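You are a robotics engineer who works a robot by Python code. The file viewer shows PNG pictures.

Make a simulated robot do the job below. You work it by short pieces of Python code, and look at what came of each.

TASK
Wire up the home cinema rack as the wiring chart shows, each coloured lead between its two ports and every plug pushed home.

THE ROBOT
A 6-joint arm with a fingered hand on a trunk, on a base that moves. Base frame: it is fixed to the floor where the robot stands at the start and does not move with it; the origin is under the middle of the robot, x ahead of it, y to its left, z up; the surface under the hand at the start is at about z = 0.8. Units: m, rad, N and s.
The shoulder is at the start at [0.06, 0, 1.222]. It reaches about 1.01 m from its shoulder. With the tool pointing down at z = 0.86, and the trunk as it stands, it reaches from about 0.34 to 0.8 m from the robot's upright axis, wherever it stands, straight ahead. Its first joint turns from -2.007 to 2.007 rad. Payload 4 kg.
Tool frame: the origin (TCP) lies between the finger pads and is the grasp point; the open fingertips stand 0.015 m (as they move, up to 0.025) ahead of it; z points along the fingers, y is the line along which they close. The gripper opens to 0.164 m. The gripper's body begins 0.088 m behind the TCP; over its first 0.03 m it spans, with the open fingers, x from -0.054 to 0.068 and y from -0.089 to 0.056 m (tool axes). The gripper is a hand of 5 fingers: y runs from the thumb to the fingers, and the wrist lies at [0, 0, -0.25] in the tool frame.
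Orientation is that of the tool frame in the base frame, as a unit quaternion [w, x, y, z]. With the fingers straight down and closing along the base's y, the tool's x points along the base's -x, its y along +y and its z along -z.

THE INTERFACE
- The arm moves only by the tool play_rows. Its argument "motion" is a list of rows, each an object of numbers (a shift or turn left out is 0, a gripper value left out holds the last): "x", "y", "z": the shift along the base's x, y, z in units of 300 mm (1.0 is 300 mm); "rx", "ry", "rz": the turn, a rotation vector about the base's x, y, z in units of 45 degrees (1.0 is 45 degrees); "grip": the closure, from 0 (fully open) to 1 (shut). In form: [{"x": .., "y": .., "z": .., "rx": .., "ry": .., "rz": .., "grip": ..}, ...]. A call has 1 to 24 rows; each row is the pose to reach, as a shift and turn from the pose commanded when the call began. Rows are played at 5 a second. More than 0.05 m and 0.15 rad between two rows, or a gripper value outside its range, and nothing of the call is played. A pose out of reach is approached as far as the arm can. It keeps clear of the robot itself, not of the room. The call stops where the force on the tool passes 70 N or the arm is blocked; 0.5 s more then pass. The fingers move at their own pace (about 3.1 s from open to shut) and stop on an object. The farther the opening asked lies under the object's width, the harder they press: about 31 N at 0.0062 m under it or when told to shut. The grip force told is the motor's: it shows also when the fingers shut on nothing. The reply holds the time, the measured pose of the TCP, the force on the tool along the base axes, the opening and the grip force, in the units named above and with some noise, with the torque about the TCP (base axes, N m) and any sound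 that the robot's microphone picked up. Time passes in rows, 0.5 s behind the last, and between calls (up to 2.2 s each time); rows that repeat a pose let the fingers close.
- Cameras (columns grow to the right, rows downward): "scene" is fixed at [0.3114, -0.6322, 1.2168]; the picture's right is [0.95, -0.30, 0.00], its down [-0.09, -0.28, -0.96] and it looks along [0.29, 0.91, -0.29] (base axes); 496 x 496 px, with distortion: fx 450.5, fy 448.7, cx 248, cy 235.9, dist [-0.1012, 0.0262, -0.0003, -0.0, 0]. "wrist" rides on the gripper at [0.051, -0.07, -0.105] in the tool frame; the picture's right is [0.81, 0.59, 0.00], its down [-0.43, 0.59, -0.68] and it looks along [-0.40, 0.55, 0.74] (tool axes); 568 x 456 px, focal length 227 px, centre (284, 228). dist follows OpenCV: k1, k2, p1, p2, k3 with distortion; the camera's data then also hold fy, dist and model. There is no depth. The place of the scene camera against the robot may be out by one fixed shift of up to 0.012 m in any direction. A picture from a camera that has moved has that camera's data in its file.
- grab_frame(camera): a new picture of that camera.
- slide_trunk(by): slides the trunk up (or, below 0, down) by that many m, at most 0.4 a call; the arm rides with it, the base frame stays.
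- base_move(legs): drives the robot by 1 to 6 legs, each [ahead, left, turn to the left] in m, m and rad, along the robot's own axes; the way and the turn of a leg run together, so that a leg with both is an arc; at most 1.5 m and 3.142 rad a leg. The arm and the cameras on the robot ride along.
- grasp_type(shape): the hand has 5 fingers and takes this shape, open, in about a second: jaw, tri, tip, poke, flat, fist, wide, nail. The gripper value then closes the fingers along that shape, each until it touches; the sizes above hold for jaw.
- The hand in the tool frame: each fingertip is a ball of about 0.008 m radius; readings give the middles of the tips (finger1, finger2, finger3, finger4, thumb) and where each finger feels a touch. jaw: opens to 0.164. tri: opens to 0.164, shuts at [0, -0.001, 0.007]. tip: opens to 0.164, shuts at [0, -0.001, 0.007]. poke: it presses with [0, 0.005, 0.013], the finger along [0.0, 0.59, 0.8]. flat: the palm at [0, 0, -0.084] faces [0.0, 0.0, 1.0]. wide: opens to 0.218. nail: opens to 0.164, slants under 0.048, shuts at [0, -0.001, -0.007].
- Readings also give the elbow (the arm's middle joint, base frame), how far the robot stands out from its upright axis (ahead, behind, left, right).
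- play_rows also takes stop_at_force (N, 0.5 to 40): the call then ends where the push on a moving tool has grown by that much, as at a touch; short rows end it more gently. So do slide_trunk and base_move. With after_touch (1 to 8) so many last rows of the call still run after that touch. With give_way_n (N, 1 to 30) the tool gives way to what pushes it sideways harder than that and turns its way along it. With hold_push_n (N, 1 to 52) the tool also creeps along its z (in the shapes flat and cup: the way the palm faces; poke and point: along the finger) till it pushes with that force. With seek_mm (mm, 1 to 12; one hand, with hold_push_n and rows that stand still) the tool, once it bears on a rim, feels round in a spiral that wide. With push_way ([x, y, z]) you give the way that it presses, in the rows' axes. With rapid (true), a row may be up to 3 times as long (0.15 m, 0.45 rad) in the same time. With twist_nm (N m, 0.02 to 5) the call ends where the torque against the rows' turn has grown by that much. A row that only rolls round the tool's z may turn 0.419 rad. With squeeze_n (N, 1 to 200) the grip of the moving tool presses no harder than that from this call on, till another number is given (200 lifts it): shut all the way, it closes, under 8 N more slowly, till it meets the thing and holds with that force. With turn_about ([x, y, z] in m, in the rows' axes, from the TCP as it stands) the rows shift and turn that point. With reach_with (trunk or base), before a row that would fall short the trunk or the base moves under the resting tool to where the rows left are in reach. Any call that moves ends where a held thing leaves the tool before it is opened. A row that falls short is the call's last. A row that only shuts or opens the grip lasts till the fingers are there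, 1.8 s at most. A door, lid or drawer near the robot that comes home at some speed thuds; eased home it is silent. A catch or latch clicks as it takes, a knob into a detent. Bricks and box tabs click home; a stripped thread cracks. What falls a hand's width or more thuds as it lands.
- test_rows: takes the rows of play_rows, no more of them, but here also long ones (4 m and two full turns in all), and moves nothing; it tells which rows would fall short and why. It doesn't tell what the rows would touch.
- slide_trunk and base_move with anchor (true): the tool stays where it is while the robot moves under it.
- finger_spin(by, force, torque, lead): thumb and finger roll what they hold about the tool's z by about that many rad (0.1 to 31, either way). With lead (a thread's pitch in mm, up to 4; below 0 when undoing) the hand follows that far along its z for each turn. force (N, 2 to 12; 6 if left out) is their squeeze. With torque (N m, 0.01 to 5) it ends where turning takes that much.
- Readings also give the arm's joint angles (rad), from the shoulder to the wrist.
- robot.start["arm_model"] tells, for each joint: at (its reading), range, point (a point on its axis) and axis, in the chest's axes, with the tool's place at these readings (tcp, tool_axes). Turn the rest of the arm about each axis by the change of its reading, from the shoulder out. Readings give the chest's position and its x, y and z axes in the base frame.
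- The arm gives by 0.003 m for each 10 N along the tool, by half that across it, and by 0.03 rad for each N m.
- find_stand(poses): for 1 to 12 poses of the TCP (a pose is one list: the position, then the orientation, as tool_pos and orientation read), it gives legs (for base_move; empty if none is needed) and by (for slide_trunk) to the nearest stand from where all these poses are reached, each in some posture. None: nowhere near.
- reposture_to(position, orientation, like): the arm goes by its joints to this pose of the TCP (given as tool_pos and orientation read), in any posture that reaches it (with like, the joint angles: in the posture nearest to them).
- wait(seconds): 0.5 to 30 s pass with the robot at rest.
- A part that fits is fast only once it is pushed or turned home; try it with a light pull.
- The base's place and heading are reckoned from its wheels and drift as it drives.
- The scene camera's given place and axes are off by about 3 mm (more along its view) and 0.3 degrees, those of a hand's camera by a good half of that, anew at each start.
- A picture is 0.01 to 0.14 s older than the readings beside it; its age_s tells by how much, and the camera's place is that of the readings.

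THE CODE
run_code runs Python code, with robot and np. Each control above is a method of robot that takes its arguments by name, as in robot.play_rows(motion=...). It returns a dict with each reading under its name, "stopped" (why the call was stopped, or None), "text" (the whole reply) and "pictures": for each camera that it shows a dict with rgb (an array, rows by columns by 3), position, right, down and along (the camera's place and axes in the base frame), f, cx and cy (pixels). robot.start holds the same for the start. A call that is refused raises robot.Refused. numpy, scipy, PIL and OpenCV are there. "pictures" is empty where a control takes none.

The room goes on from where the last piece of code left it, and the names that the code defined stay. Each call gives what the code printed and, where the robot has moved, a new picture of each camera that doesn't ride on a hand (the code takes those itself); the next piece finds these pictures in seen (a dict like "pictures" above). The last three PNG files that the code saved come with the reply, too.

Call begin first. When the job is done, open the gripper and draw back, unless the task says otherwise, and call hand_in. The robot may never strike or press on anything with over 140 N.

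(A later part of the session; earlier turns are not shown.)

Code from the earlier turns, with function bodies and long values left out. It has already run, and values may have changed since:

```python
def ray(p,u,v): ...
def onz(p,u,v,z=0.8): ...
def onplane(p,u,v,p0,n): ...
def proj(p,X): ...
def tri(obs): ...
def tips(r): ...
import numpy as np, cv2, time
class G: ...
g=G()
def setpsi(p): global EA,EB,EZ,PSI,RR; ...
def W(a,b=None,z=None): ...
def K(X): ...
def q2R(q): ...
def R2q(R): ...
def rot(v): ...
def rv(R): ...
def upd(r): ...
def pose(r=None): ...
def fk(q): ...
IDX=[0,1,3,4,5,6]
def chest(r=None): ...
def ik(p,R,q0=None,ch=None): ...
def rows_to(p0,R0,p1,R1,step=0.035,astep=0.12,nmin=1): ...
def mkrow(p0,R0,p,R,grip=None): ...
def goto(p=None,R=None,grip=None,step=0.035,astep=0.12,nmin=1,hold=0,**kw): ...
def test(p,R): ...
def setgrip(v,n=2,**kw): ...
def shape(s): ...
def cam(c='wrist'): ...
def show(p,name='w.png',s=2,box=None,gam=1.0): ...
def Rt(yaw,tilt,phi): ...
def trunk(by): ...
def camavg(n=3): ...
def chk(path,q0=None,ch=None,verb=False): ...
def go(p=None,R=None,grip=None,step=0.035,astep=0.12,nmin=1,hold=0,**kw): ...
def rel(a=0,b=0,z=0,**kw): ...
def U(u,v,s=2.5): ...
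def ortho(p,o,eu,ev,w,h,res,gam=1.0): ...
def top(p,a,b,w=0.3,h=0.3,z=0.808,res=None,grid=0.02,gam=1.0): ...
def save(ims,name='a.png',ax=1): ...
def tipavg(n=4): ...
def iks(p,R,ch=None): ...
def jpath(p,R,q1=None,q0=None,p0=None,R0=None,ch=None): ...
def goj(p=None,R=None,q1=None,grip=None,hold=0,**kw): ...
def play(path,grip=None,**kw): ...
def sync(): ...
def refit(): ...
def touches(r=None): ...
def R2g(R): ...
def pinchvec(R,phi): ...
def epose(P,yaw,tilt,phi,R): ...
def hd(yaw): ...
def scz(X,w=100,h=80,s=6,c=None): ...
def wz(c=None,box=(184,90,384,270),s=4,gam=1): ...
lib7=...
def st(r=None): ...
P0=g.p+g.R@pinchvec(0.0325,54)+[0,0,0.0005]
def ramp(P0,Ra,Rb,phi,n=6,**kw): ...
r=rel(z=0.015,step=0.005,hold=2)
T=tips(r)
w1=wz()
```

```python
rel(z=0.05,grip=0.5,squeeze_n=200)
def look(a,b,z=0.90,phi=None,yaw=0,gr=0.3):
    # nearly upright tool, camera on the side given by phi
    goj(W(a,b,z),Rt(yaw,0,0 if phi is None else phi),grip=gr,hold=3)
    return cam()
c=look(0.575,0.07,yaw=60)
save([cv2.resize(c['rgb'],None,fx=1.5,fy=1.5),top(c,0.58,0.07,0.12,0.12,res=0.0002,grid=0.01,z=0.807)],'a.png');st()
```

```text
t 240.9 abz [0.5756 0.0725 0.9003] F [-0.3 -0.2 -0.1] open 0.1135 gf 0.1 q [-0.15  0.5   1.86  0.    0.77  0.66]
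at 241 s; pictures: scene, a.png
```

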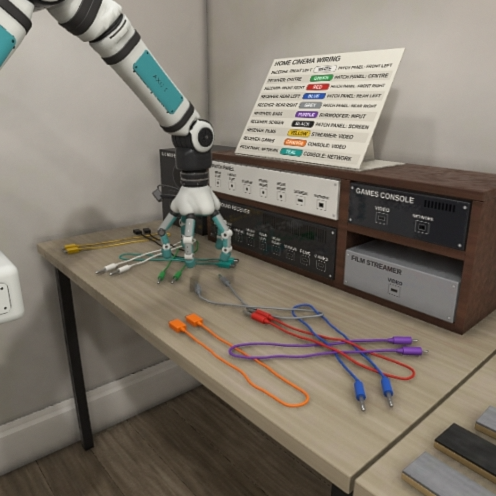

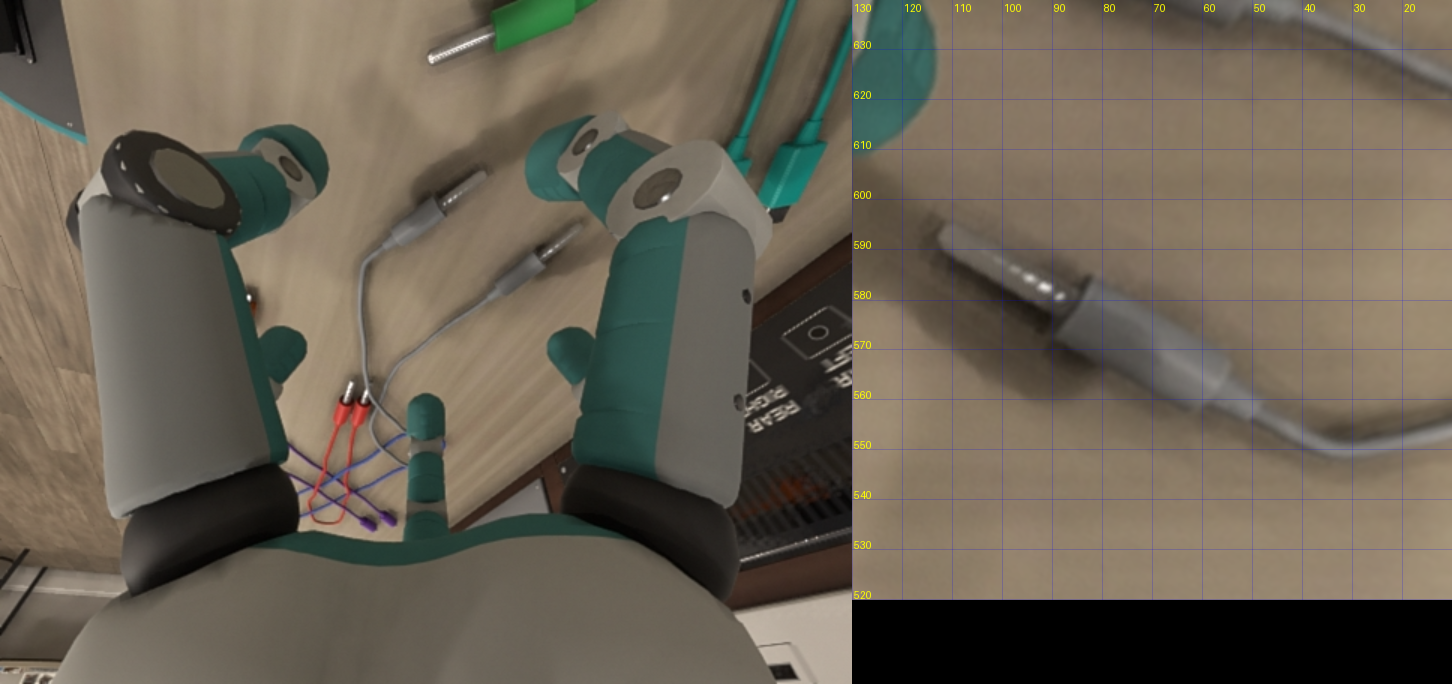

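```python
def fs(r=None):
    r=r or g.last;T=tips(r)
    print('op',r['opening'],'gf',r['grip_force'],'R',(np.hypot(T[:,0],T[:,1])*1000).round(1),'z',(T[:,2]*1000).round(0),'ang',np.degrees(np.arctan2(T[:,1],T[:,0])).round(0),'F',K(r.get('mean force',r['force'])).round(1),[None if t is None else (np.array(t)*1000).round(0).tolist() for t in r.get('touch',[])])
yaw=62;rear=W(0.5628,0.057,0.807);P=rear+0.009*hd(yaw);phi=198;th=46;Rr=0.033
p1,R1=epose(P+[0,0,0.07],yaw,th,phi,Rr)
print([q.round(2) for q in iks(p1,R1)])
goj(p1,R1,grip=R2g(Rr));rel(z=-0.055,hold=2);st()
r=rel(z=-0.02,step=0.0015,stop_at_force=2);st();T=tips(r);print('tips abz',K(g.p+T@g.R.T)[:2])
save([wz()],'a.png');save(scz(g.p,120,100),'b.png')
```

```text
[array([ 0.18,  0.51,  0.  ,  2.13, -1.78, -0.78, -1.17]), array([0.18, 0.51, 0.  , 2.13, 1.36, 0.78, 1.97])]
t 247.5 abz [0.5734 0.0791 0.846 ] F [ 0.1  0.3 -0.3] open 0.0504 gf 0.1 q [0.18 0.65 2.1  1.47 0.76 1.82]
STOP: stopped in row 12: the force on the tool changed by as much as was asked; the commanded pose now lies on the row's line, as far along as the tool got
t 250.4 abz [0.5724 0.0789 0.8316] F [-0.2 -0.1  1.2] open 0.0504 gf 0.1 q [0.18 0.68 2.09 1.49 0.76 1.78]
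  touch [[0.0382, -0.0076, 0.0111], None, None, None, None]
tips abz [[0.582  0.0574 0.8083]
 [0.5483 0.0755 0.8087]]
at 250 s; pictures: scene, a.png, b.png
```

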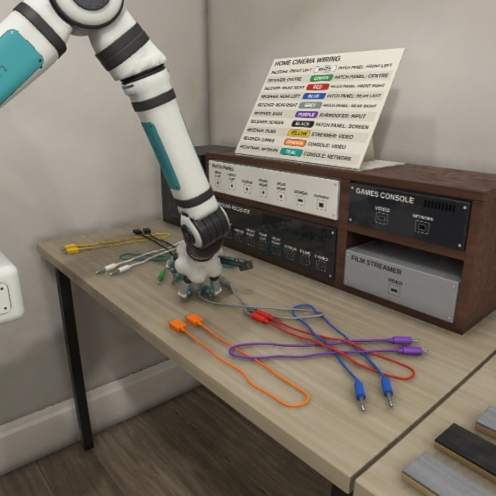

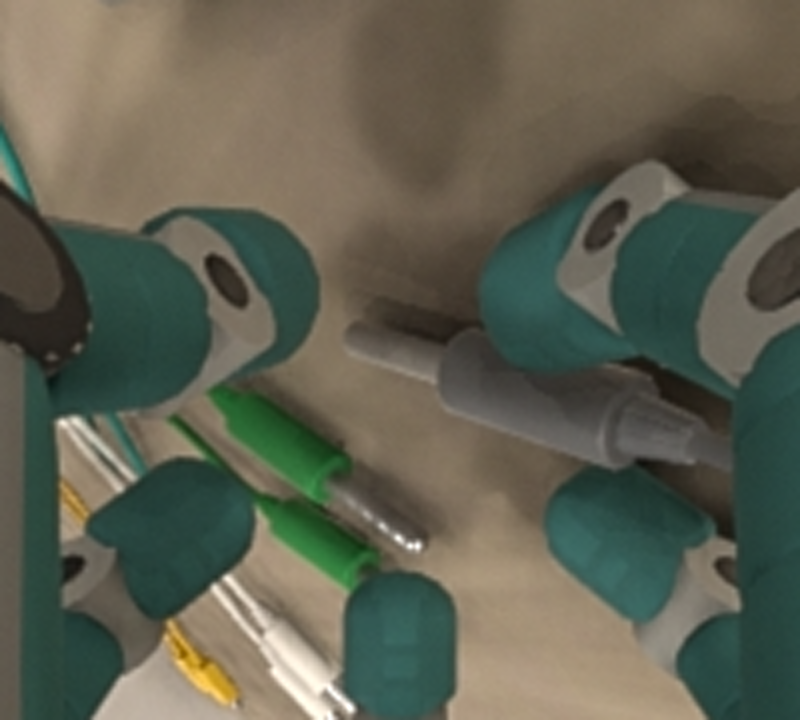

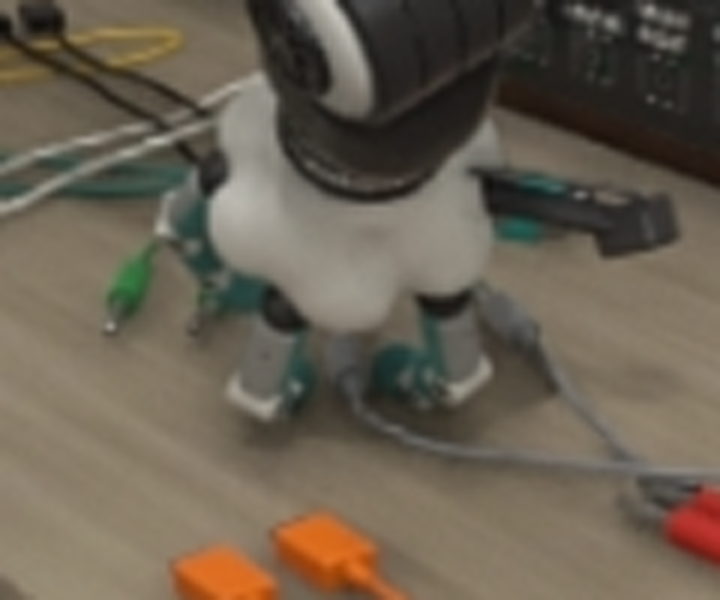

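```python
P0=g.p+g.R@pinchvec(0.033,phi)+[0,0,0.0003];print(K(P0))
Rs=[0.033,0.030,0.028,0.026,0.024,0.022]
ims=[]
for Ra,Rb in zip(Rs,Rs[1:]):
    r=ramp(P0,Ra,Rb,phi,n=1);print(Rb);fs()
    T=tips(r);ims.append(wz(s=2))
    if np.hypot(T[:,0],T[:,1]).min()<Rb-0.004: break
save(ims,'a.png')
```

```text
[0.566  0.0669 0.8079]
0.03
op 0.0412 gf 0.0 R [14.3 15.2 15.1 15.3 19.6] z [-0.  1.  0.  1.  3.] ang [ -20.   51.  129. -160.  -93.] F [ 0.5 -0.1 -0.1] []
at 251 s; pictures: scene, a.png
```

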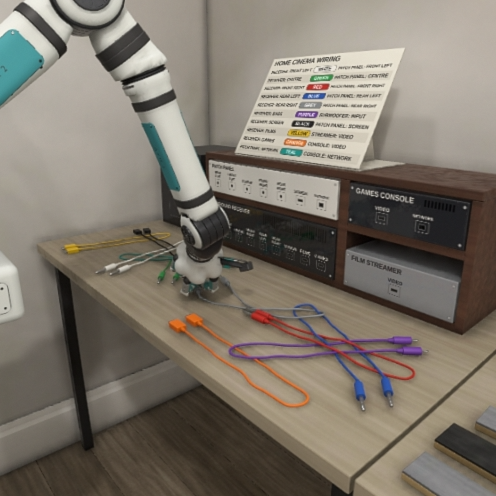

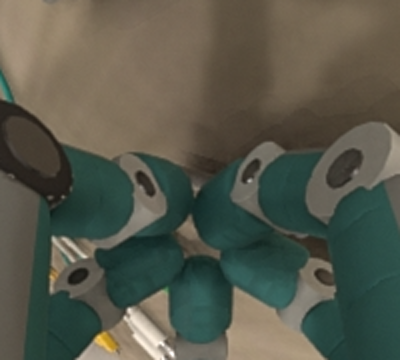

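```python
for i in range(3): upd(robot.wait(seconds=0.5));fs()
rel(z=0.02,hold=2);fs()
setgrip(R2g(0.036),3);fs()
setgrip(R2g(0.033),3);fs()
setgrip(R2g(0.030),3);fs()
r=upd(robot.play_rows(motion=[mkrow(g.p,g.R,g.p+[0,0,0.002],g.R,R2g(0.027))]*2));g.p=g.p+[0,0,0.002];fs()
setgrip(R2g(0.033),3);fs()
save([wz()],'a.png')
```

```text
op 0.0444 gf 0.1 R [29.5 29.4 28.8 30.  29. ] z [7. 6. 6. 7. 7.] ang [ -19.   55.  126. -161.  -89.] F [-0.3 -0.  -0.5] []
op 0.0444 gf 0.1 R [29.5 29.4 28.8 30.  29. ] z [7. 6. 6. 7. 7.] ang [ -19.   55.  126. -161.  -89.] F [-0.1 -0.1 -0.1] []
op 0.0444 gf 0.1 R [29.5 29.4 28.8 30.  29. ] z [7. 6. 6. 7. 7.] ang [ -19.   55.  126. -161.  -89.] F [-0.3  0.1 -0.2] []
op 0.0444 gf 0.1 R [29.5 29.4 28.8 30.  29. ] z [7. 6. 6. 7. 7.] ang [ -19.   55.  126. -161.  -89.] F [-0.5 -0.2  0.2] []
op 0.056 gf 0.1 R [35.  35.1 35.4 35.8 36. ] z [6. 6. 6. 6. 7.] ang [ -17.   54.  125. -163.  -89.] F [-0.2  0.2 -0.2] []
op 0.0503 gf 0.1 R [32.1 32.2 32.8 32.8 33.1] z [6. 6. 5. 6. 6.] ang [ -17.   54.  127. -162.  -91.] F [-0.1 -0.1 -0.1] []
op 0.0438 gf 0.0 R [29.3 27.8 28.9 28.7 29.7] z [5. 6. 6. 6. 6.] ang [ -19.   54.  128. -161.  -90.] F [ 0.1  0.2 -0. ] []
op 0.037 gf 0.1 R [21.8 21.2 21.3 20.7 22.6] z [4. 4. 5. 4. 6.] ang [ -18.   54.  126. -162.  -91.] F [-0.1  0.3  0.5] []
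op 0.0498 gf 0.1 R [33.1 33.  33.2 33.2 32.8] z [6. 7. 6. 6. 7.] ang [ -17.   55.  126. -164.  -90.] F [ 0.1  0.  -0.3] []
at 259 s; pictures: scene, a.png
```

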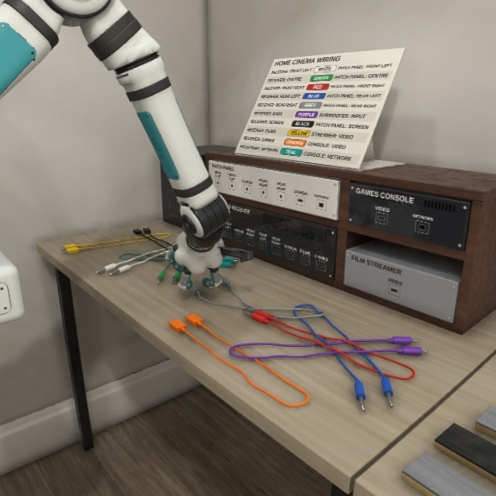

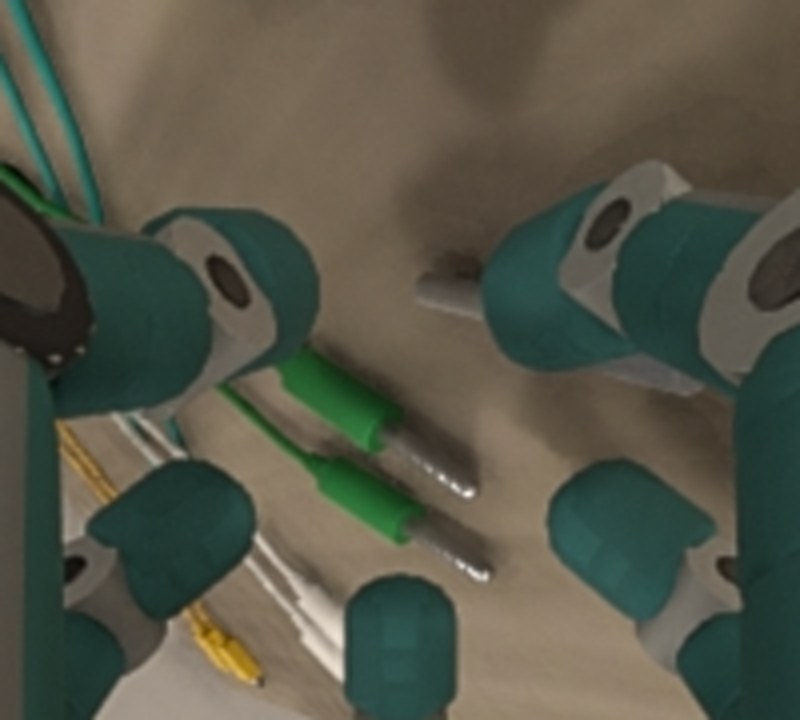

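```python
rel(z=0.02)
def tinyrow(gv,n=1,**kw):
    g.sg=-getattr(g,'sg',1);p=g.p+[0,0,0.0005*g.sg]
    gs=gv if isinstance(gv,(list,np.ndarray)) else [gv]*n
    r=upd(robot.play_rows(motion=[mkrow(g.p,g.R,g.p+(p-g.p)*(i+1)/len(gs),g.R,x) for i,x in enumerate(gs)],**kw));g.p=p;return r
for sq in [200,5,2]:
    setgrip(R2g(0.04),3,squeeze_n=200);upd(robot.wait(seconds=1))
    print('sq',sq,'step to 30')
    for i in range(3): t=g.last['time'];tinyrow(R2g(0.030),squeeze_n=sq);print(round(g.last['time']-t,1),end=' ');fs()
for sq in [200,3]:
    setgrip(R2g(0.04),3,squeeze_n=200);upd(robot.wait(seconds=1))
    print('sq',sq,'ramp to 30')
    tinyrow([R2g(x) for x in np.linspace(0.04,0.03,16)[1:]],squeeze_n=sq);fs();tinyrow(R2g(0.03));fs()
for sq in [2,5,10]:
    setgrip(R2g(0.04),3,squeeze_n=200);upd(robot.wait(seconds=1))
    print('sq',sq,'shut')
    for i in range(4): t=g.last['time'];tinyrow(1.0,squeeze_n=sq);print(round(g.last['time']-t,1),end=' ');fs()
```

```text
sq 200 step to 30
1.3 op 0.041 gf 0.2 R [25.  24.  26.2 23.7 27.3] z [4. 6. 6. 6. 6.] ang [ -17.   56.  128. -161.  -90.] F [0.3 0.2 0.2] []
0.4 op 0.0427 gf 0.0 R [29.5 29.9 29.5 30.  30.3] z [8. 7. 7. 6. 7.] ang [ -17.   54.  125. -163.  -91.] F [-0.5 -0.6  0.5] []
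0.3 op 0.0431 gf 0.1 R [29.5 30.4 29.5 30.  30.3] z [8. 7. 7. 6. 7.] ang [ -17.   54.  125. -163.  -91.] F [ 0.4 -0.2 -0.7] []
sq 5 step to 30
1.1 op 0.0433 gf 0.1 R [27.9 28.5 29.4 29.3 29.8] z [6. 6. 6. 6. 5.] ang [ -18.   56.  126. -162.  -89.] F [-0.2 -0.1  0.1] []
0.3 op 0.0433 gf 0.0 R [28.8 29.9 30.2 29.4 30.3] z [6. 6. 8. 6. 7.] ang [ -17.   56.  127. -162.  -89.] F [ 0.4 -0.1  0.6] []
0.3 op 0.0433 gf 0.2 R [28.8 29.9 30.2 29.4 30.3] z [6. 6. 8. 6. 7.] ang [ -17.   56.  127. -162.  -89.] F [-0.7 -0.4 -0.9] []
sq 2 step to 30
1.3 op 0.045 gf 0.1 R [29.1 29.7 28.7 29.1 28.4] z [6. 6. 6. 6. 6.] ang [ -17.   53.  126. -164.  -90.] F [ 0.  -0.2 -0.2] []
0.5 op 0.0448 gf 0.0 R [31.  29.8 30.3 29.7 30.2] z [6. 6. 7. 7. 6.] ang [ -17.   53.  125. -163.  -90.] F [-0.7  0.4  0.8] []
0.4 op 0.0448 gf 0.0 R [31.  29.8 30.3 29.7 30.2] z [6. 6. 7. 7. 6.] ang [ -17.   53.  125. -163.  -90.] F [-0.5  0.   0.2] []
sq 200 ramp to 30
op 0.0434 gf 0.0 R [28.1 28.3 29.2 28.7 29.6] z [6. 7. 7. 6. 6.] ang [ -19.   51.  127. -162.  -90.] F [0.3 0.3 0.6] []
op 0.044 gf 0.0 R [30.  29.3 29.2 29.5 30.1] z [7. 6. 7. 6. 6.] ang [ -18.   55.  127. -162.  -89.] F [ 0.   0.9 -0.9] []
sq 3 ramp to 30
op 0.0437 gf 0.0 R [28.5 27.8 28.3 27.7 29.8] z [6. 6. 6. 5. 6.] ang [ -18.   54.  126. -165.  -89.] F [0.  0.1 0.3] []
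op 0.0437 gf 0.1 R [29.5 29.5 29.6 29.9 29.8] z [7. 6. 7. 7. 6.] ang [ -19.   55.  125. -163.  -89.] F [-0.1  0.   0.4] []
sq 2 shut
2.7 op 0.0 gf 1.7 R [ 9.2  8.7 11.6  9.1 10.9] z [11. 11. 13. 10.  8.] ang [ -23.   57.  125. -161.  -91.] F [ 0.8 -0.  -0.2] []
0.4 op 0.0 gf 1.9 R [ 9.2  8.7 11.6  9.3 10.9] z [11. 11. 13. 11.  8.] ang [ -23.   57.  125. -163.  -91.] F [-0.4 -0.6 -0.5] []
0.3 op 0.0 gf 2.2 R [ 9.2  8.7 11.6  9.3 10.9] z [11. 11. 13. 11.  8.] ang [ -23.   57.  125. -163.  -91.] F [-0.6 -0.1 -0.1] []
0.3 op 0.0 gf 1.8 R [ 9.2  8.7 11.6  9.3 10.9] z [11. 11. 13. 11.  8.] ang [ -23.   57.  125. -163.  -91.] F [0.5 0.2 0.3] []
sq 5 shut
2.5 op 0.0 gf 5.5 R [11.2  7.9 12.4 12.3  7.7] z [12. 11. 12. 10. 10.] ang [ -12.   59.  131. -160.  -88.] F [ 0.2 -0.1 -0.1] []
0.8 op 0.0 gf 4.4 R [10.7  5.8 11.4 12.5  5.9] z [12. 10. 10.  8.  8.] ang [ -16.   54.  135. -168.  -86.] F [ 0.6 -0.2  0.2] []
0.6 op 0.0 gf 4.8 R [10.7  6.7 11.4 11.5  5.9] z [12. 10. 10.  9.  8.] ang [ -16.   60.  135. -166.  -86.] F [-0.4 -0.4 -0.5] []
0.4 op 0.0 gf 5.2 R [10.7  6.7 11.4 11.5  5.9] z [12. 10. 10.  9.  8.] ang [ -16.   60.  135. -166.  -86.] F [ 0.2 -0.3  0.7] []
sq 10 shut
2.5 op 0.0001 gf 4.3 R [11.7 12.8 10.4 12.1  7.5] z [12. 12. 10. 11.  8.] ang [  -9.   55.  120. -167.  -85.] F [0.2 0.4 0.2] []
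0.7 op 0.0001 gf 10.0 R [ 8.4 10.   9.4  8.7  4.9] z [11.  8.  8. 11.  7.] ang [ -11.   50.  118. -173.  -85.] F [-0.2 -0.6 -0.5] []
0.5 op 0.0001 gf 10.4 R [ 9.  11.3  9.4  8.7  4.9] z [11.  8.  8. 11.  7.] ang [  -8.   57.  118. -173.  -85.] F [-0.2  0.1 -0.7] []
0.4 op 0.0001 gf 10.0 R [ 9.5 11.3  9.4  8.7  4.9] z [11.  8.  8. 11.  7.] ang [  -4.   57.  118. -173.  -85.] F [ 1.2  0.5 -0.1] []
at 303 s; pictures: scene
```

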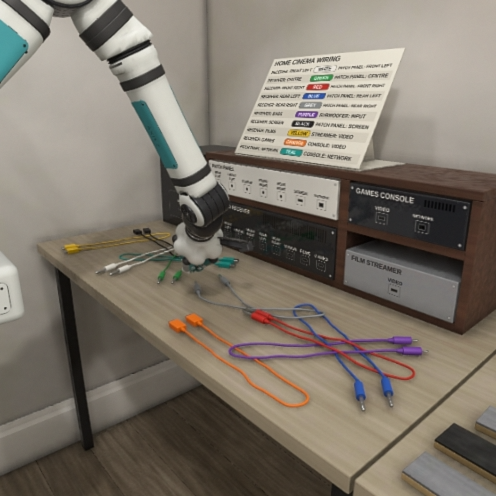

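```python
setgrip(R2g(0.033),3,squeeze_n=2)
p1=P0-g.R@pinchvec(0.033,phi)+[0,0,0.0007]
go(p1+[0,0,0.015],hold=1);go(p1,step=0.004,hold=2);st();fs()
P1=P0+[0,0,0.0007]
Rs=[0.033,0.030,0.028,0.026,0.024,0.022]
ims=[wz(s=2)]
for Ra,Rb in zip(Rs,Rs[1:]):
    r=ramp(P1,Ra,Rb,phi,n=1);print(Rb);fs();upd(robot.wait(seconds=0.5));fs()
    T=tips(g.last);ims.append(wz(s=2))
    if np.hypot(T[:,0],T[:,1]).min()<Rb-0.004: break
save(ims[:3],'a.png');save(ims[3:],'b.png')
```

```text
t 308.9 abz [0.5751 0.0778 0.8337] F [-0.4  0.3 -0.2] open 0.0499 gf 0.0 q [0.18 0.68 2.09 1.49 0.76 1.79]
op 0.0499 gf 0.0 R [34.  32.8 33.2 34.1 31.9] z [6. 7. 7. 7. 7.] ang [ -18.   55.  125. -162.  -89.] F [-0.4  0.3 -0.2] []
0.03
op 0.0471 gf 2.0 R [29.5 28.2 27.6 28.7 30.3] z [5. 6. 6. 5. 7.] ang [ -17.   57.  126. -162.  -90.] F [-1.5 -0.1 -0.3] []
op 0.0454 gf 0.0 R [28.1 28.2 27.6 29.9 28.7] z [5. 6. 6. 5. 6.] ang [ -19.   57.  126. -163.  -89.] F [ 0.   0.1 -0.2] []
0.028
op 0.0414 gf 0.0 R [29.5 26.9 27.5 28.2 28. ] z [7. 6. 6. 7. 6.] ang [ -18.   54.  125. -160.  -91.] F [ 0.5 -0.6 -0.1] []
op 0.0416 gf 0.0 R [29.5 28.8 28.1 28.2 28. ] z [7. 7. 5. 7. 6.] ang [ -18.   55.  125. -160.  -91.] F [ 0.2 -0.2 -0.1] []
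0.026
op 0.0372 gf 0.0 R [25.4 24.7 25.4 24.3 25.2] z [6. 6. 6. 6. 6.] ang [ -18.   52.  125. -161.  -90.] F [ 0.5 -0.1  0.5] []
op 0.0375 gf 0.0 R [26.4 26.  25.5 26.7 25.2] z [6. 6. 6. 5. 6.] ang [ -18.   55.  125. -162.  -90.] F [-0.2 -0.1 -0.4] []
0.024
op 0.0347 gf 1.6 R [23.8 22.1 21.2 22.2 25.1] z [6. 5. 6. 5. 6.] ang [ -20.   56.  128. -162.  -90.] F [-0.7 -0.  -0.4] [[20.0, 0.0, 7.0], [17.0, 12.0, 6.0], None, None, None]
op 0.0331 gf 0.1 R [24.4 24.5 23.7 24.9 23.5] z [7. 8. 5. 7. 6.] ang [ -19.   55.  126. -162.  -91.] F [-0.1 -0.1 -0.1] []
0.022
op 0.0294 gf 0.0 R [22.9 21.1 21.1 21.7 21.7] z [6. 7. 6. 6. 6.] ang [ -22.   55.  128. -161.  -90.] F [-0.  -0.5 -1. ] [[20.0, -0.0, 8.0], [15.0, 12.0, 7.0], None, None, None]
op 0.0279 gf 0.0 R [22.9 22.5 21.2 21.9 22.3] z [6. 6. 7. 7. 6.] ang [ -22.   54.  127. -160.  -92.] F [-0.   0.   0.2] [[22.0, -1.0, 8.0], [16.0, 12.0, 8.0], None, None, None]
at 316 s; pictures: scene, a.png, b.png
```

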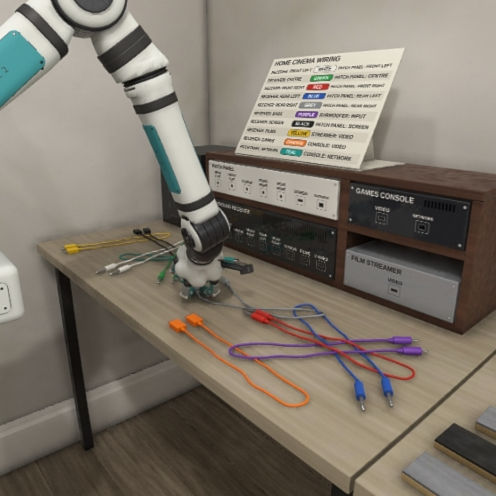

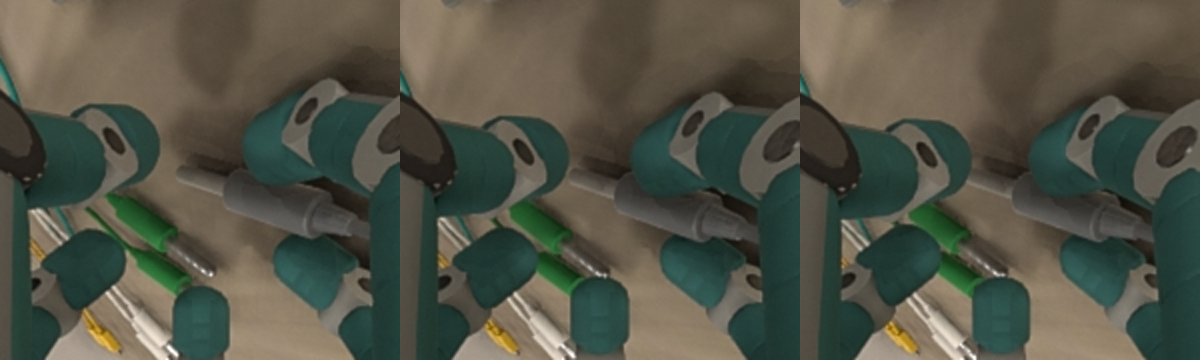

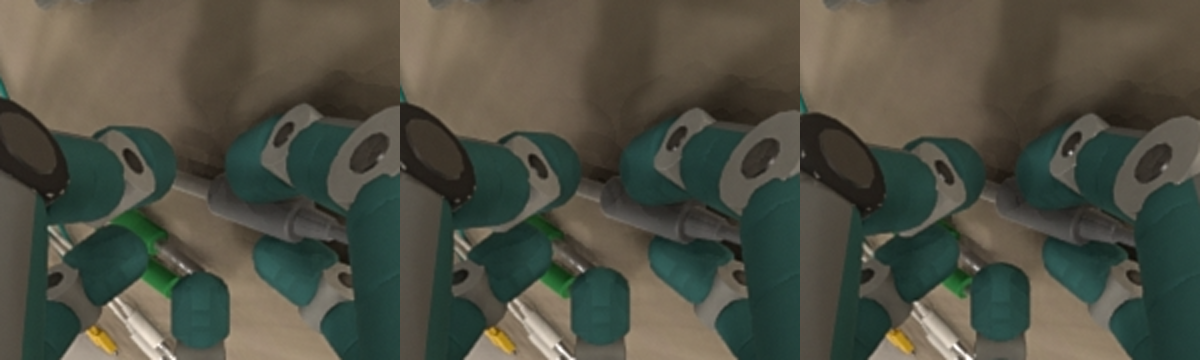

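```python
ims=[]
for Rb in [0.020,0.018]:
    setgrip(R2g(Rb),3);print(Rb);fs();upd(robot.wait(seconds=0.5));fs();ims.append(wz(s=2))
rel(z=0.03,step=0.005,hold=2);fs();ims.append(wz(s=2))
save(ims,'a.png');save([wz(),scz(g.p,120,100)],'b.png')
```

```text
0.02
op 0.0231 gf 0.1 R [21.1 21.5 19.8 20.  19.4] z [8. 7. 6. 7. 7.] ang [ -22.   56.  124. -160.  -89.] F [0.3 0.2 0.2] [[19.0, -1.0, 9.0], [16.0, 12.0, 9.0], None, None, None]
op 0.023 gf 0.1 R [21.4 21.5 19.7 20.  19.4] z [7. 7. 6. 7. 7.] ang [ -19.   56.  128. -160.  -89.] F [0.  0.2 0.8] [[18.0, -1.0, 8.0], [15.0, 13.0, 9.0], None, None, None]
0.018
op 0.0201 gf 0.0 R [19.3 19.7 18.2 18.9 18.6] z [7. 9. 7. 5. 6.] ang [ -24.   60.  129. -161.  -90.] F [-0.1 -0.1  0.1] [[18.0, -1.0, 9.0], [13.0, 12.0, 9.0], None, None, None]
op 0.0206 gf 0.2 R [19.6 19.  18.2 18.9 18.6] z [7. 7. 7. 5. 6.] ang [ -22.   58.  129. -161.  -90.] F [-0.   0.  -0.4] [[17.0, -2.0, 8.0], [14.0, 11.0, 8.0], None, None, None]
op 0.0206 gf 0.0 R [19.6 19.  18.2 18.9 18.6] z [7. 7. 7. 5. 6.] ang [ -22.   58.  129. -161.  -90.] F [ 0.1  0.1 -0. ] [[17.0, -1.0, 8.0], [12.0, 11.0, 8.0], None, None, None]
at 322 s; pictures: scene, a.png, b.png
```

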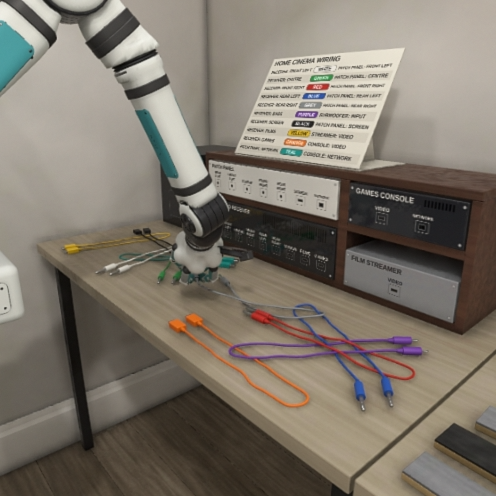

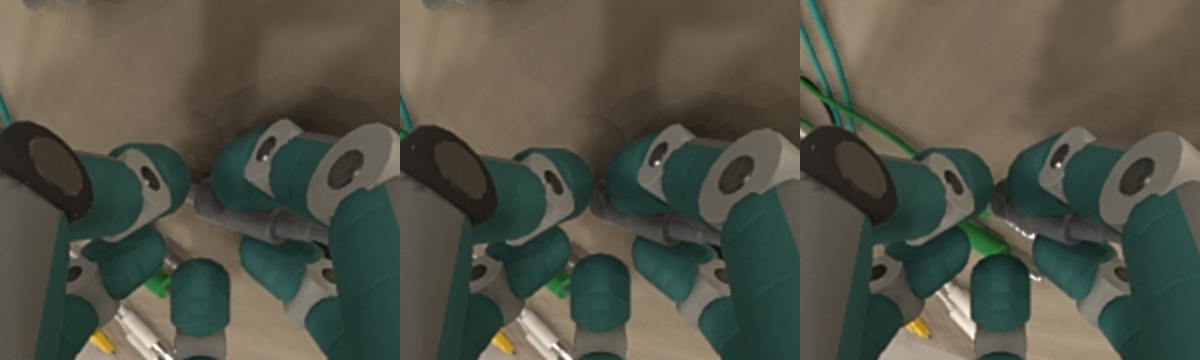

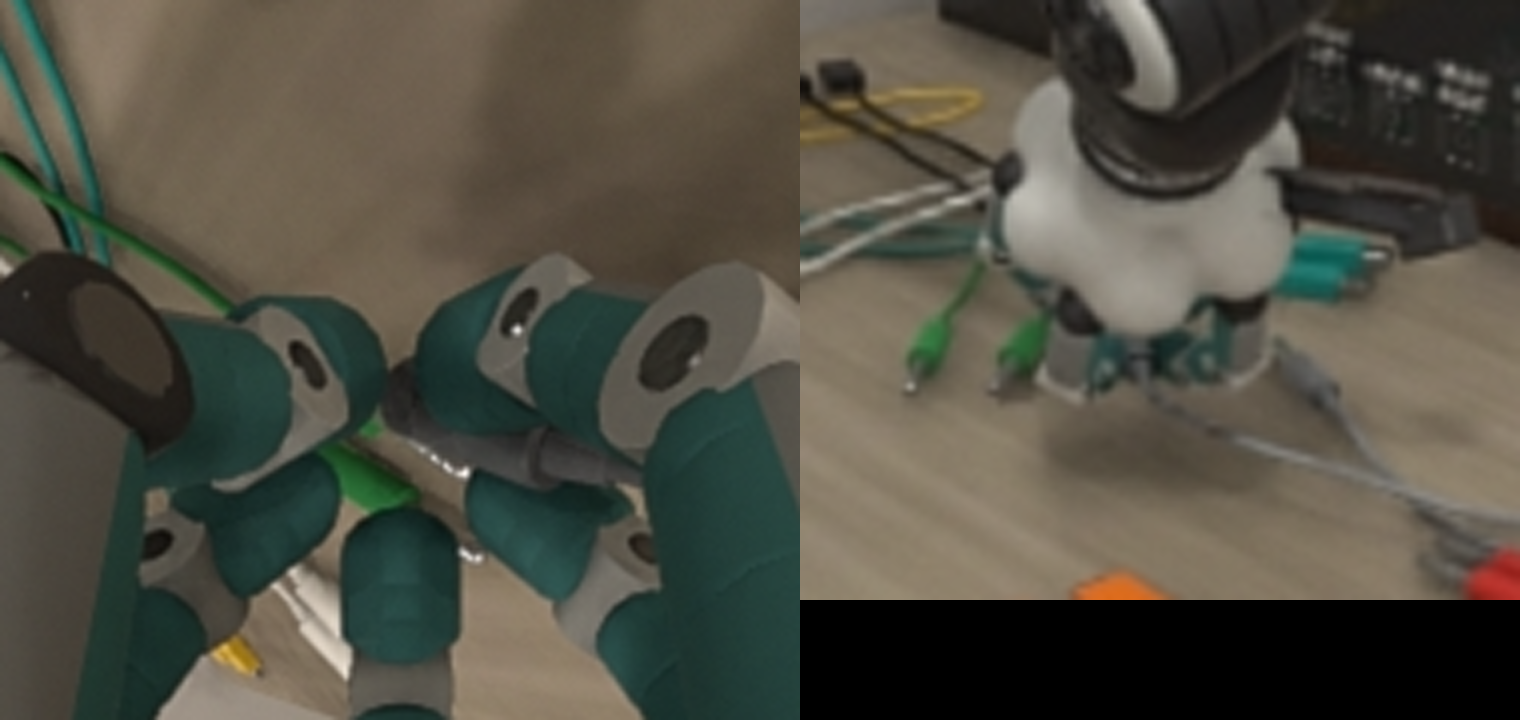

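```python
setgrip(R2g(0.016),3);fs()
go(g.p+[0,0,0.025],Rt(62,0,198),hold=2);st();fs()
c0=cam();s0=scz(g.p-[0,0,0.02],100,100)
z0=g.p[2]
for z in np.arange(0.856,0.838,-0.002):
    p=g.p.copy();p[2]=z
    r=go(p,step=0.01,hold=5);print(round(z,3),K(r['mean force']).round(2),r['moment'],r.get('touch'))
    if r['mean force'][2]>4: break
save([wz(c0),wz()],'a.png');save([s0,scz(g.p-[0,0,0.02],100,100)],'b.png')
```

```text
op 0.0192 gf 2.4 R [18.4 18.6 13.6 15.2 16.5] z [7. 8. 5. 5. 5.] ang [ -27.   64.  123. -160.  -90.] F [-0.1  0.2 -0.3] [[15.0, -2.0, 8.0], [11.0, 11.0, 8.0], None, None, None]
Traceback (most recent call last):
  File "code35", line 3, in <module>
    go(g.p+[0,0,0.025],Rt(62,0,198),hold=2);st();fs()
    ~~^^^^^^^^^^^^^^^^^^^^^^^^^^^^^^^^^^^^^
RuntimeError: path not ok {'err': np.float64(0.057), 'jump': np.float64(0.29), 'marg': np.float64(0.0), 'sing': np.float64(0.54), 'q': array([-0.04,  0.51,  0.  ,  1.95,  0.31,  0.64,  3.  ])}
at 323 s; pictures: scene
```

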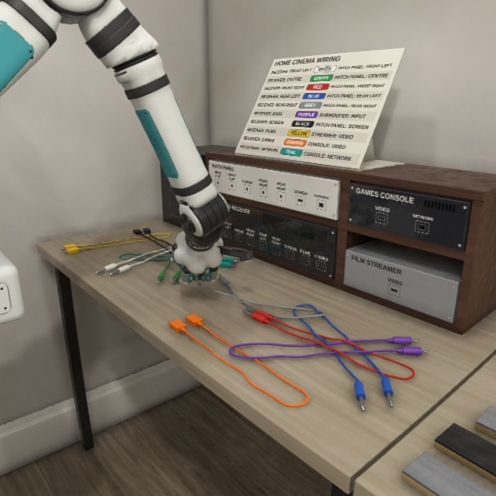

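```python
fs(upd(robot.wait(seconds=0.5)))
go(g.p+[0,0,0.01],Rt(75,18,198),hold=2);st();fs()
c0=cam();s0=scz(g.p-[0,0,0.02],100,100)
for z in np.arange(0.850,0.832,-0.002):
    p=g.p.copy();p[2]=z
    r=go(p,step=0.01,hold=5);print(round(z,3),K(r['mean force']).round(2),r['moment'],r.get('touch'))
    if r['mean force'][2]>4: break
save([wz(c0),wz()],'a.png');save([s0,scz(g.p-[0,0,0.02],100,100)],'b.png')
```

```text
op 0.0192 gf 1.5 R [18.4 18.6 13.6 15.2 16.5] z [7. 8. 5. 5. 5.] ang [ -27.   64.  123. -160.  -90.] F [-0.4  0.1  0.1] [[15.0, -3.0, 8.0], [11.0, 11.0, 8.0], None, None, None]
t 324.7 abz [0.5711 0.074  0.8679] F [ 0.1 -0.4 -0.5] open 0.019 gf 1.9 q [-0.01  0.53  1.96  0.52  0.64  2.66]
  touch [[0.0153, -0.0022, 0.0083], [0.009, 0.0116, 0.0078], None, None, None]
op 0.019 gf 1.9 R [17.4 17.1 13.6 15.2 16.5] z [8. 7. 5. 5. 5.] ang [ -30.   67.  123. -160.  -90.] F [ 0.1 -0.4 -0.5] [[15.0, -2.0, 8.0], [9.0, 12.0, 8.0], None, None, None]
0.85 [ 0.11  0.14 -0.29] [0.02, 0.02, 0.01] [[0.0153, -0.0018, 0.0077], [0.01, 0.011, 0.0073], None, None, None]
0.848 [ 0.06 -0.12 -0.27] [0.0, -0.01, 0.03] [[0.0151, -0.0013, 0.008], [0.0106, 0.0105, 0.0078], None, None, None]
0.846 [-0.35  0.18  0.02] [-0.01, 0.0, 0.03] [[0.0148, -0.0017, 0.0081], [0.01, 0.0107, 0.0087], None, None, None]
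0.844 [-0.13  0.11 -0.14] [-0.02, -0.02, -0.01] [[0.0148, -0.001, 0.0081], [0.0098, 0.0107, 0.0071], None, None, None]
0.842 [ 0.19 -0.09 -0.06] [0.01, -0.02, 0.01] [[0.0141, -0.0011, 0.0079], [0.0108, 0.0104, 0.008], None, None, None]
0.84 [-0.22 -0.16 -0.14] [0.02, -0.01, 0.01] [[0.0145, -0.0023, 0.0084], [0.0097, 0.0107, 0.0081], None, None, None]
0.838 [-0.23  0.21 -0.34] [-0.02, -0.03, -0.01] [[0.0152, -0.0023, 0.0078], [0.0096, 0.0107, 0.008], None, None, None]
0.836 [-0.15  0.13 -0.09] [0.0, 0.01, 0.0] [[0.015, -0.0019, 0.0082], [0.0094, 0.0116, 0.0076], None, None, None]
0.834 [-0.01 -0.02  0.24] [0.01, 0.01, 0.01] [[0.0149, -0.0023, 0.0081], [0.0104, 0.0109, 0.0075], None, None, None]
0.832 [-0.12  0.1  -0.05] [-0.01, 0.01, 0.01] [[0.0147, -0.0021, 0.008], [0.0098, 0.0111, 0.0084], None, None, None]
at 338 s; pictures: scene, a.png, b.png
```

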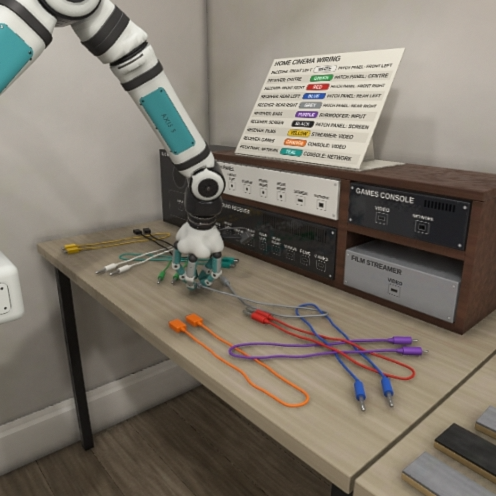

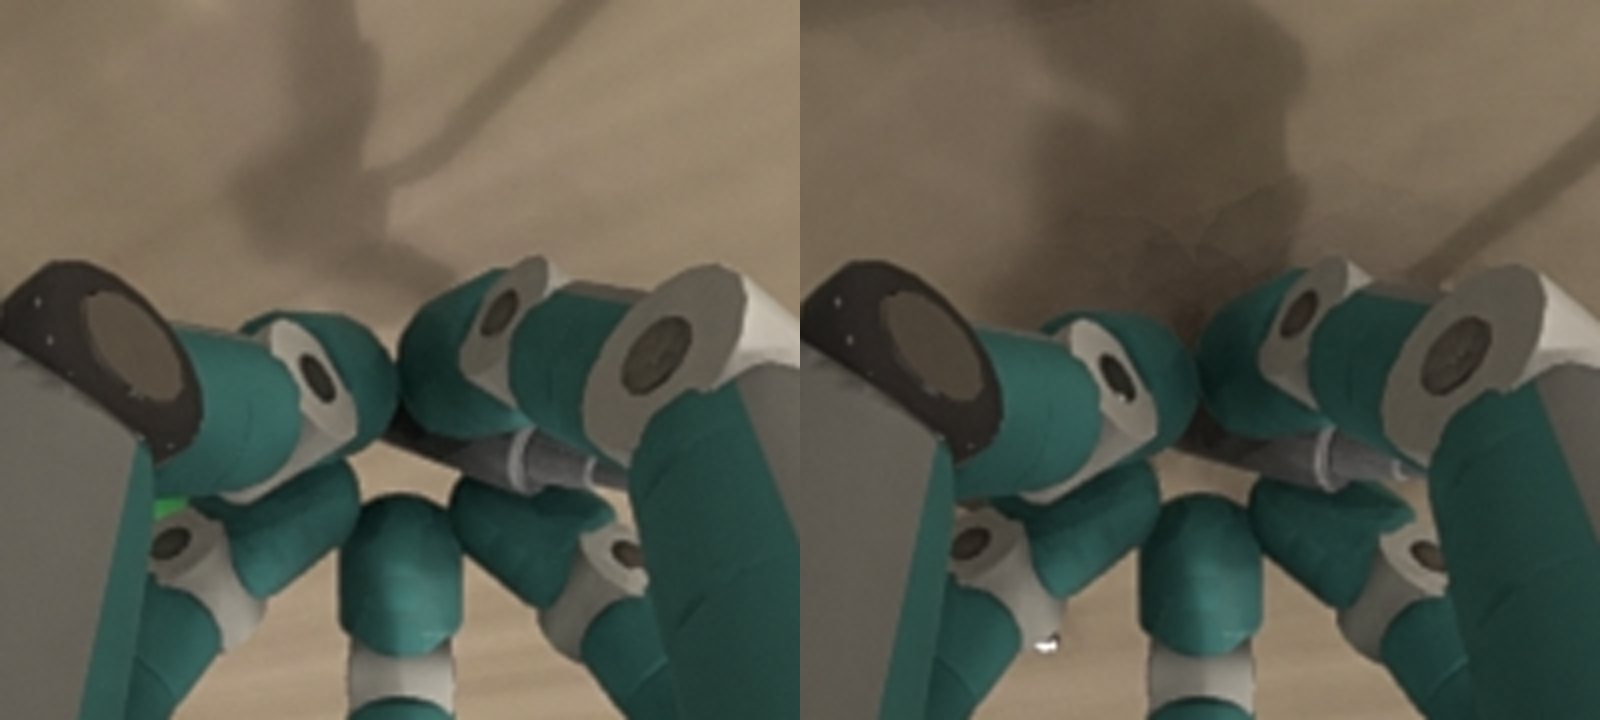

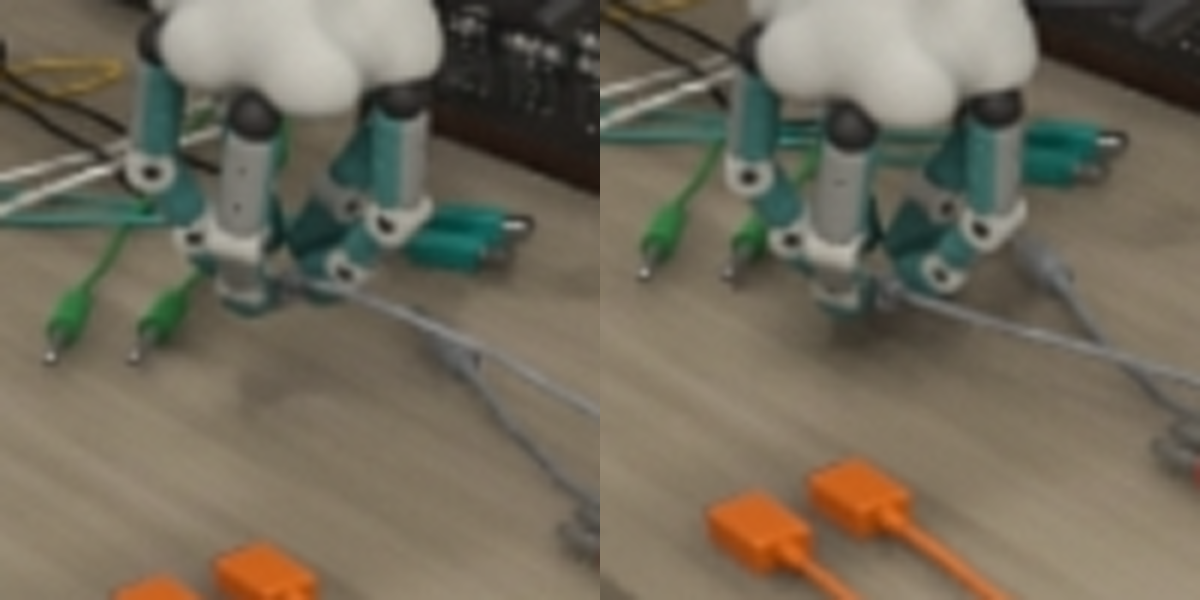

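```python
go(W(0.55,0.0,0.90),Rt(135,15,198),hold=2);st();fs()
A=[scz(g.p-[0,0,0.01],70,70,s=6)];B=[wz(s=2,box=(184,110,384,290))]
for Rb in [0.014,0.012,0.010]:
    setgrip(R2g(Rb),3);upd(robot.wait(seconds=0.5));print(Rb);fs()
    A.append(scz(g.p-[0,0,0.01],70,70,s=6));B.append(wz(s=2,box=(184,110,384,290)))
save(A,'a.png');save(B,'b.png')
```

```text
t 340.2 abz [ 0.5513 -0.0006  0.9021] F [-0.8  0.1  0. ] open 0.019 gf 2.2 q [0.08 0.56 1.78 0.2  1.01 1.83]
  touch [[0.0153, -0.0017, 0.0077], [0.0097, 0.0109, 0.0082], None, None, None]
op 0.019 gf 2.2 R [17.  17.1 13.6 15.2 16.5] z [7. 7. 5. 5. 5.] ang [ -27.   67.  123. -160.  -90.] F [-0.8  0.1  0. ] [[15.0, -2.0, 8.0], [10.0, 11.0, 8.0], None, None, None]
0.014
op 0.019 gf 1.8 R [16.  17.1 13.6 15.2 16.5] z [6. 7. 5. 5. 5.] ang [ -28.   67.  123. -160.  -90.] F [-0.2  0.1 -0. ] [[15.0, -2.0, 7.0], [9.0, 12.0, 9.0], None, None, None]
0.012
op 0.019 gf 1.7 R [16.  17.1 13.6 15.2 16.5] z [6. 7. 5. 5. 5.] ang [ -28.   67.  123. -160.  -90.] F [-0.1  0.2 -0.3] [[15.0, -1.0, 8.0], [10.0, 11.0, 8.0], None, None, None]
0.01
op 0.019 gf 2.1 R [16.  17.1 13.6 15.2 16.5] z [6. 7. 5. 5. 5.] ang [ -28.   67.  123. -160.  -90.] F [-0.3  0.  -0.1] [[16.0, -2.0, 8.0], [10.0, 11.0, 9.0], None, None, None]
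at 360 s; pictures: scene, a.png, b.png
```

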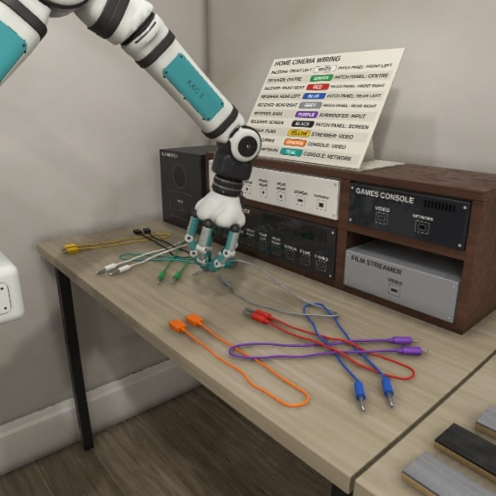

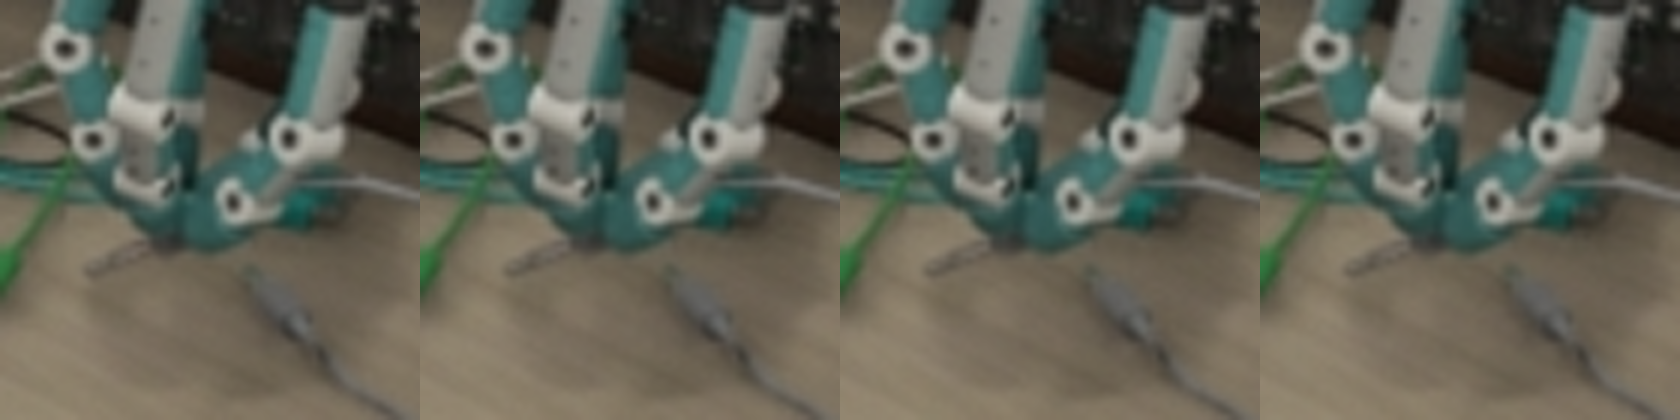

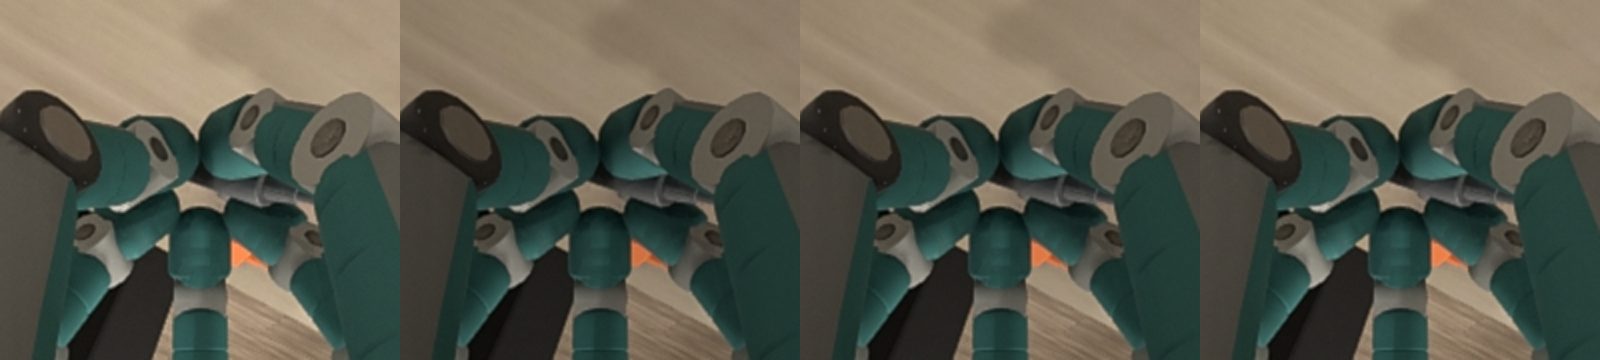

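```python
go(W(0.55,0.0,0.868),hold=1)
A=[];B=[]
for sq in [4,7,11,16]:
    setgrip(1.0,2,squeeze_n=sq);print(sq);fs()
    A.append(scz(g.p-[0,0,0.01],70,70,s=6));B.append(wz(s=2,box=(184,110,384,290)))
    if not g.last.get('touch'): break
save(A,'a.png');save(B,'b.png')
```

```text
4
op 0.0187 gf 3.9 R [16.3 16.  10.5 11.9 14.2] z [6. 6. 4. 4. 4.] ang [ -33.   69.  122. -163.  -90.] F [-0.1  0.1 -0.2] [[13.0, -3.0, 7.0], [8.0, 11.0, 7.0], None, None, None]
7
op 0.018 gf 6.7 R [15.7 15.1  9.7 10.5 12.8] z [6. 5. 3. 3. 4.] ang [ -36.   70.  129. -162.  -90.] F [ 0.  -0.2 -0. ] [[12.0, -6.0, 5.0], [5.0, 10.0, 7.0], None, None, None]
11
op 0.0174 gf 10.7 R [14.1 14.6  7.6  9.6 11.1] z [5. 5. 3. 3. 5.] ang [ -35.   76.  125. -157.  -89.] F [ 0.1  0.1 -0.2] [[9.0, -5.0, 5.0], [4.0, 11.0, 4.0], None, None, None]
16
op 0.017 gf 16.6 R [13.6 14.5  7.8  8.7 10.9] z [6. 5. 2. 2. 3.] ang [ -34.   71.  122. -150.  -88.] F [ 0.1  0.1 -0.4] [[9.0, -5.0, 5.0], [4.0, 8.0, 5.0], None, None, None]
at 372 s; pictures: scene, a.png, b.png
```

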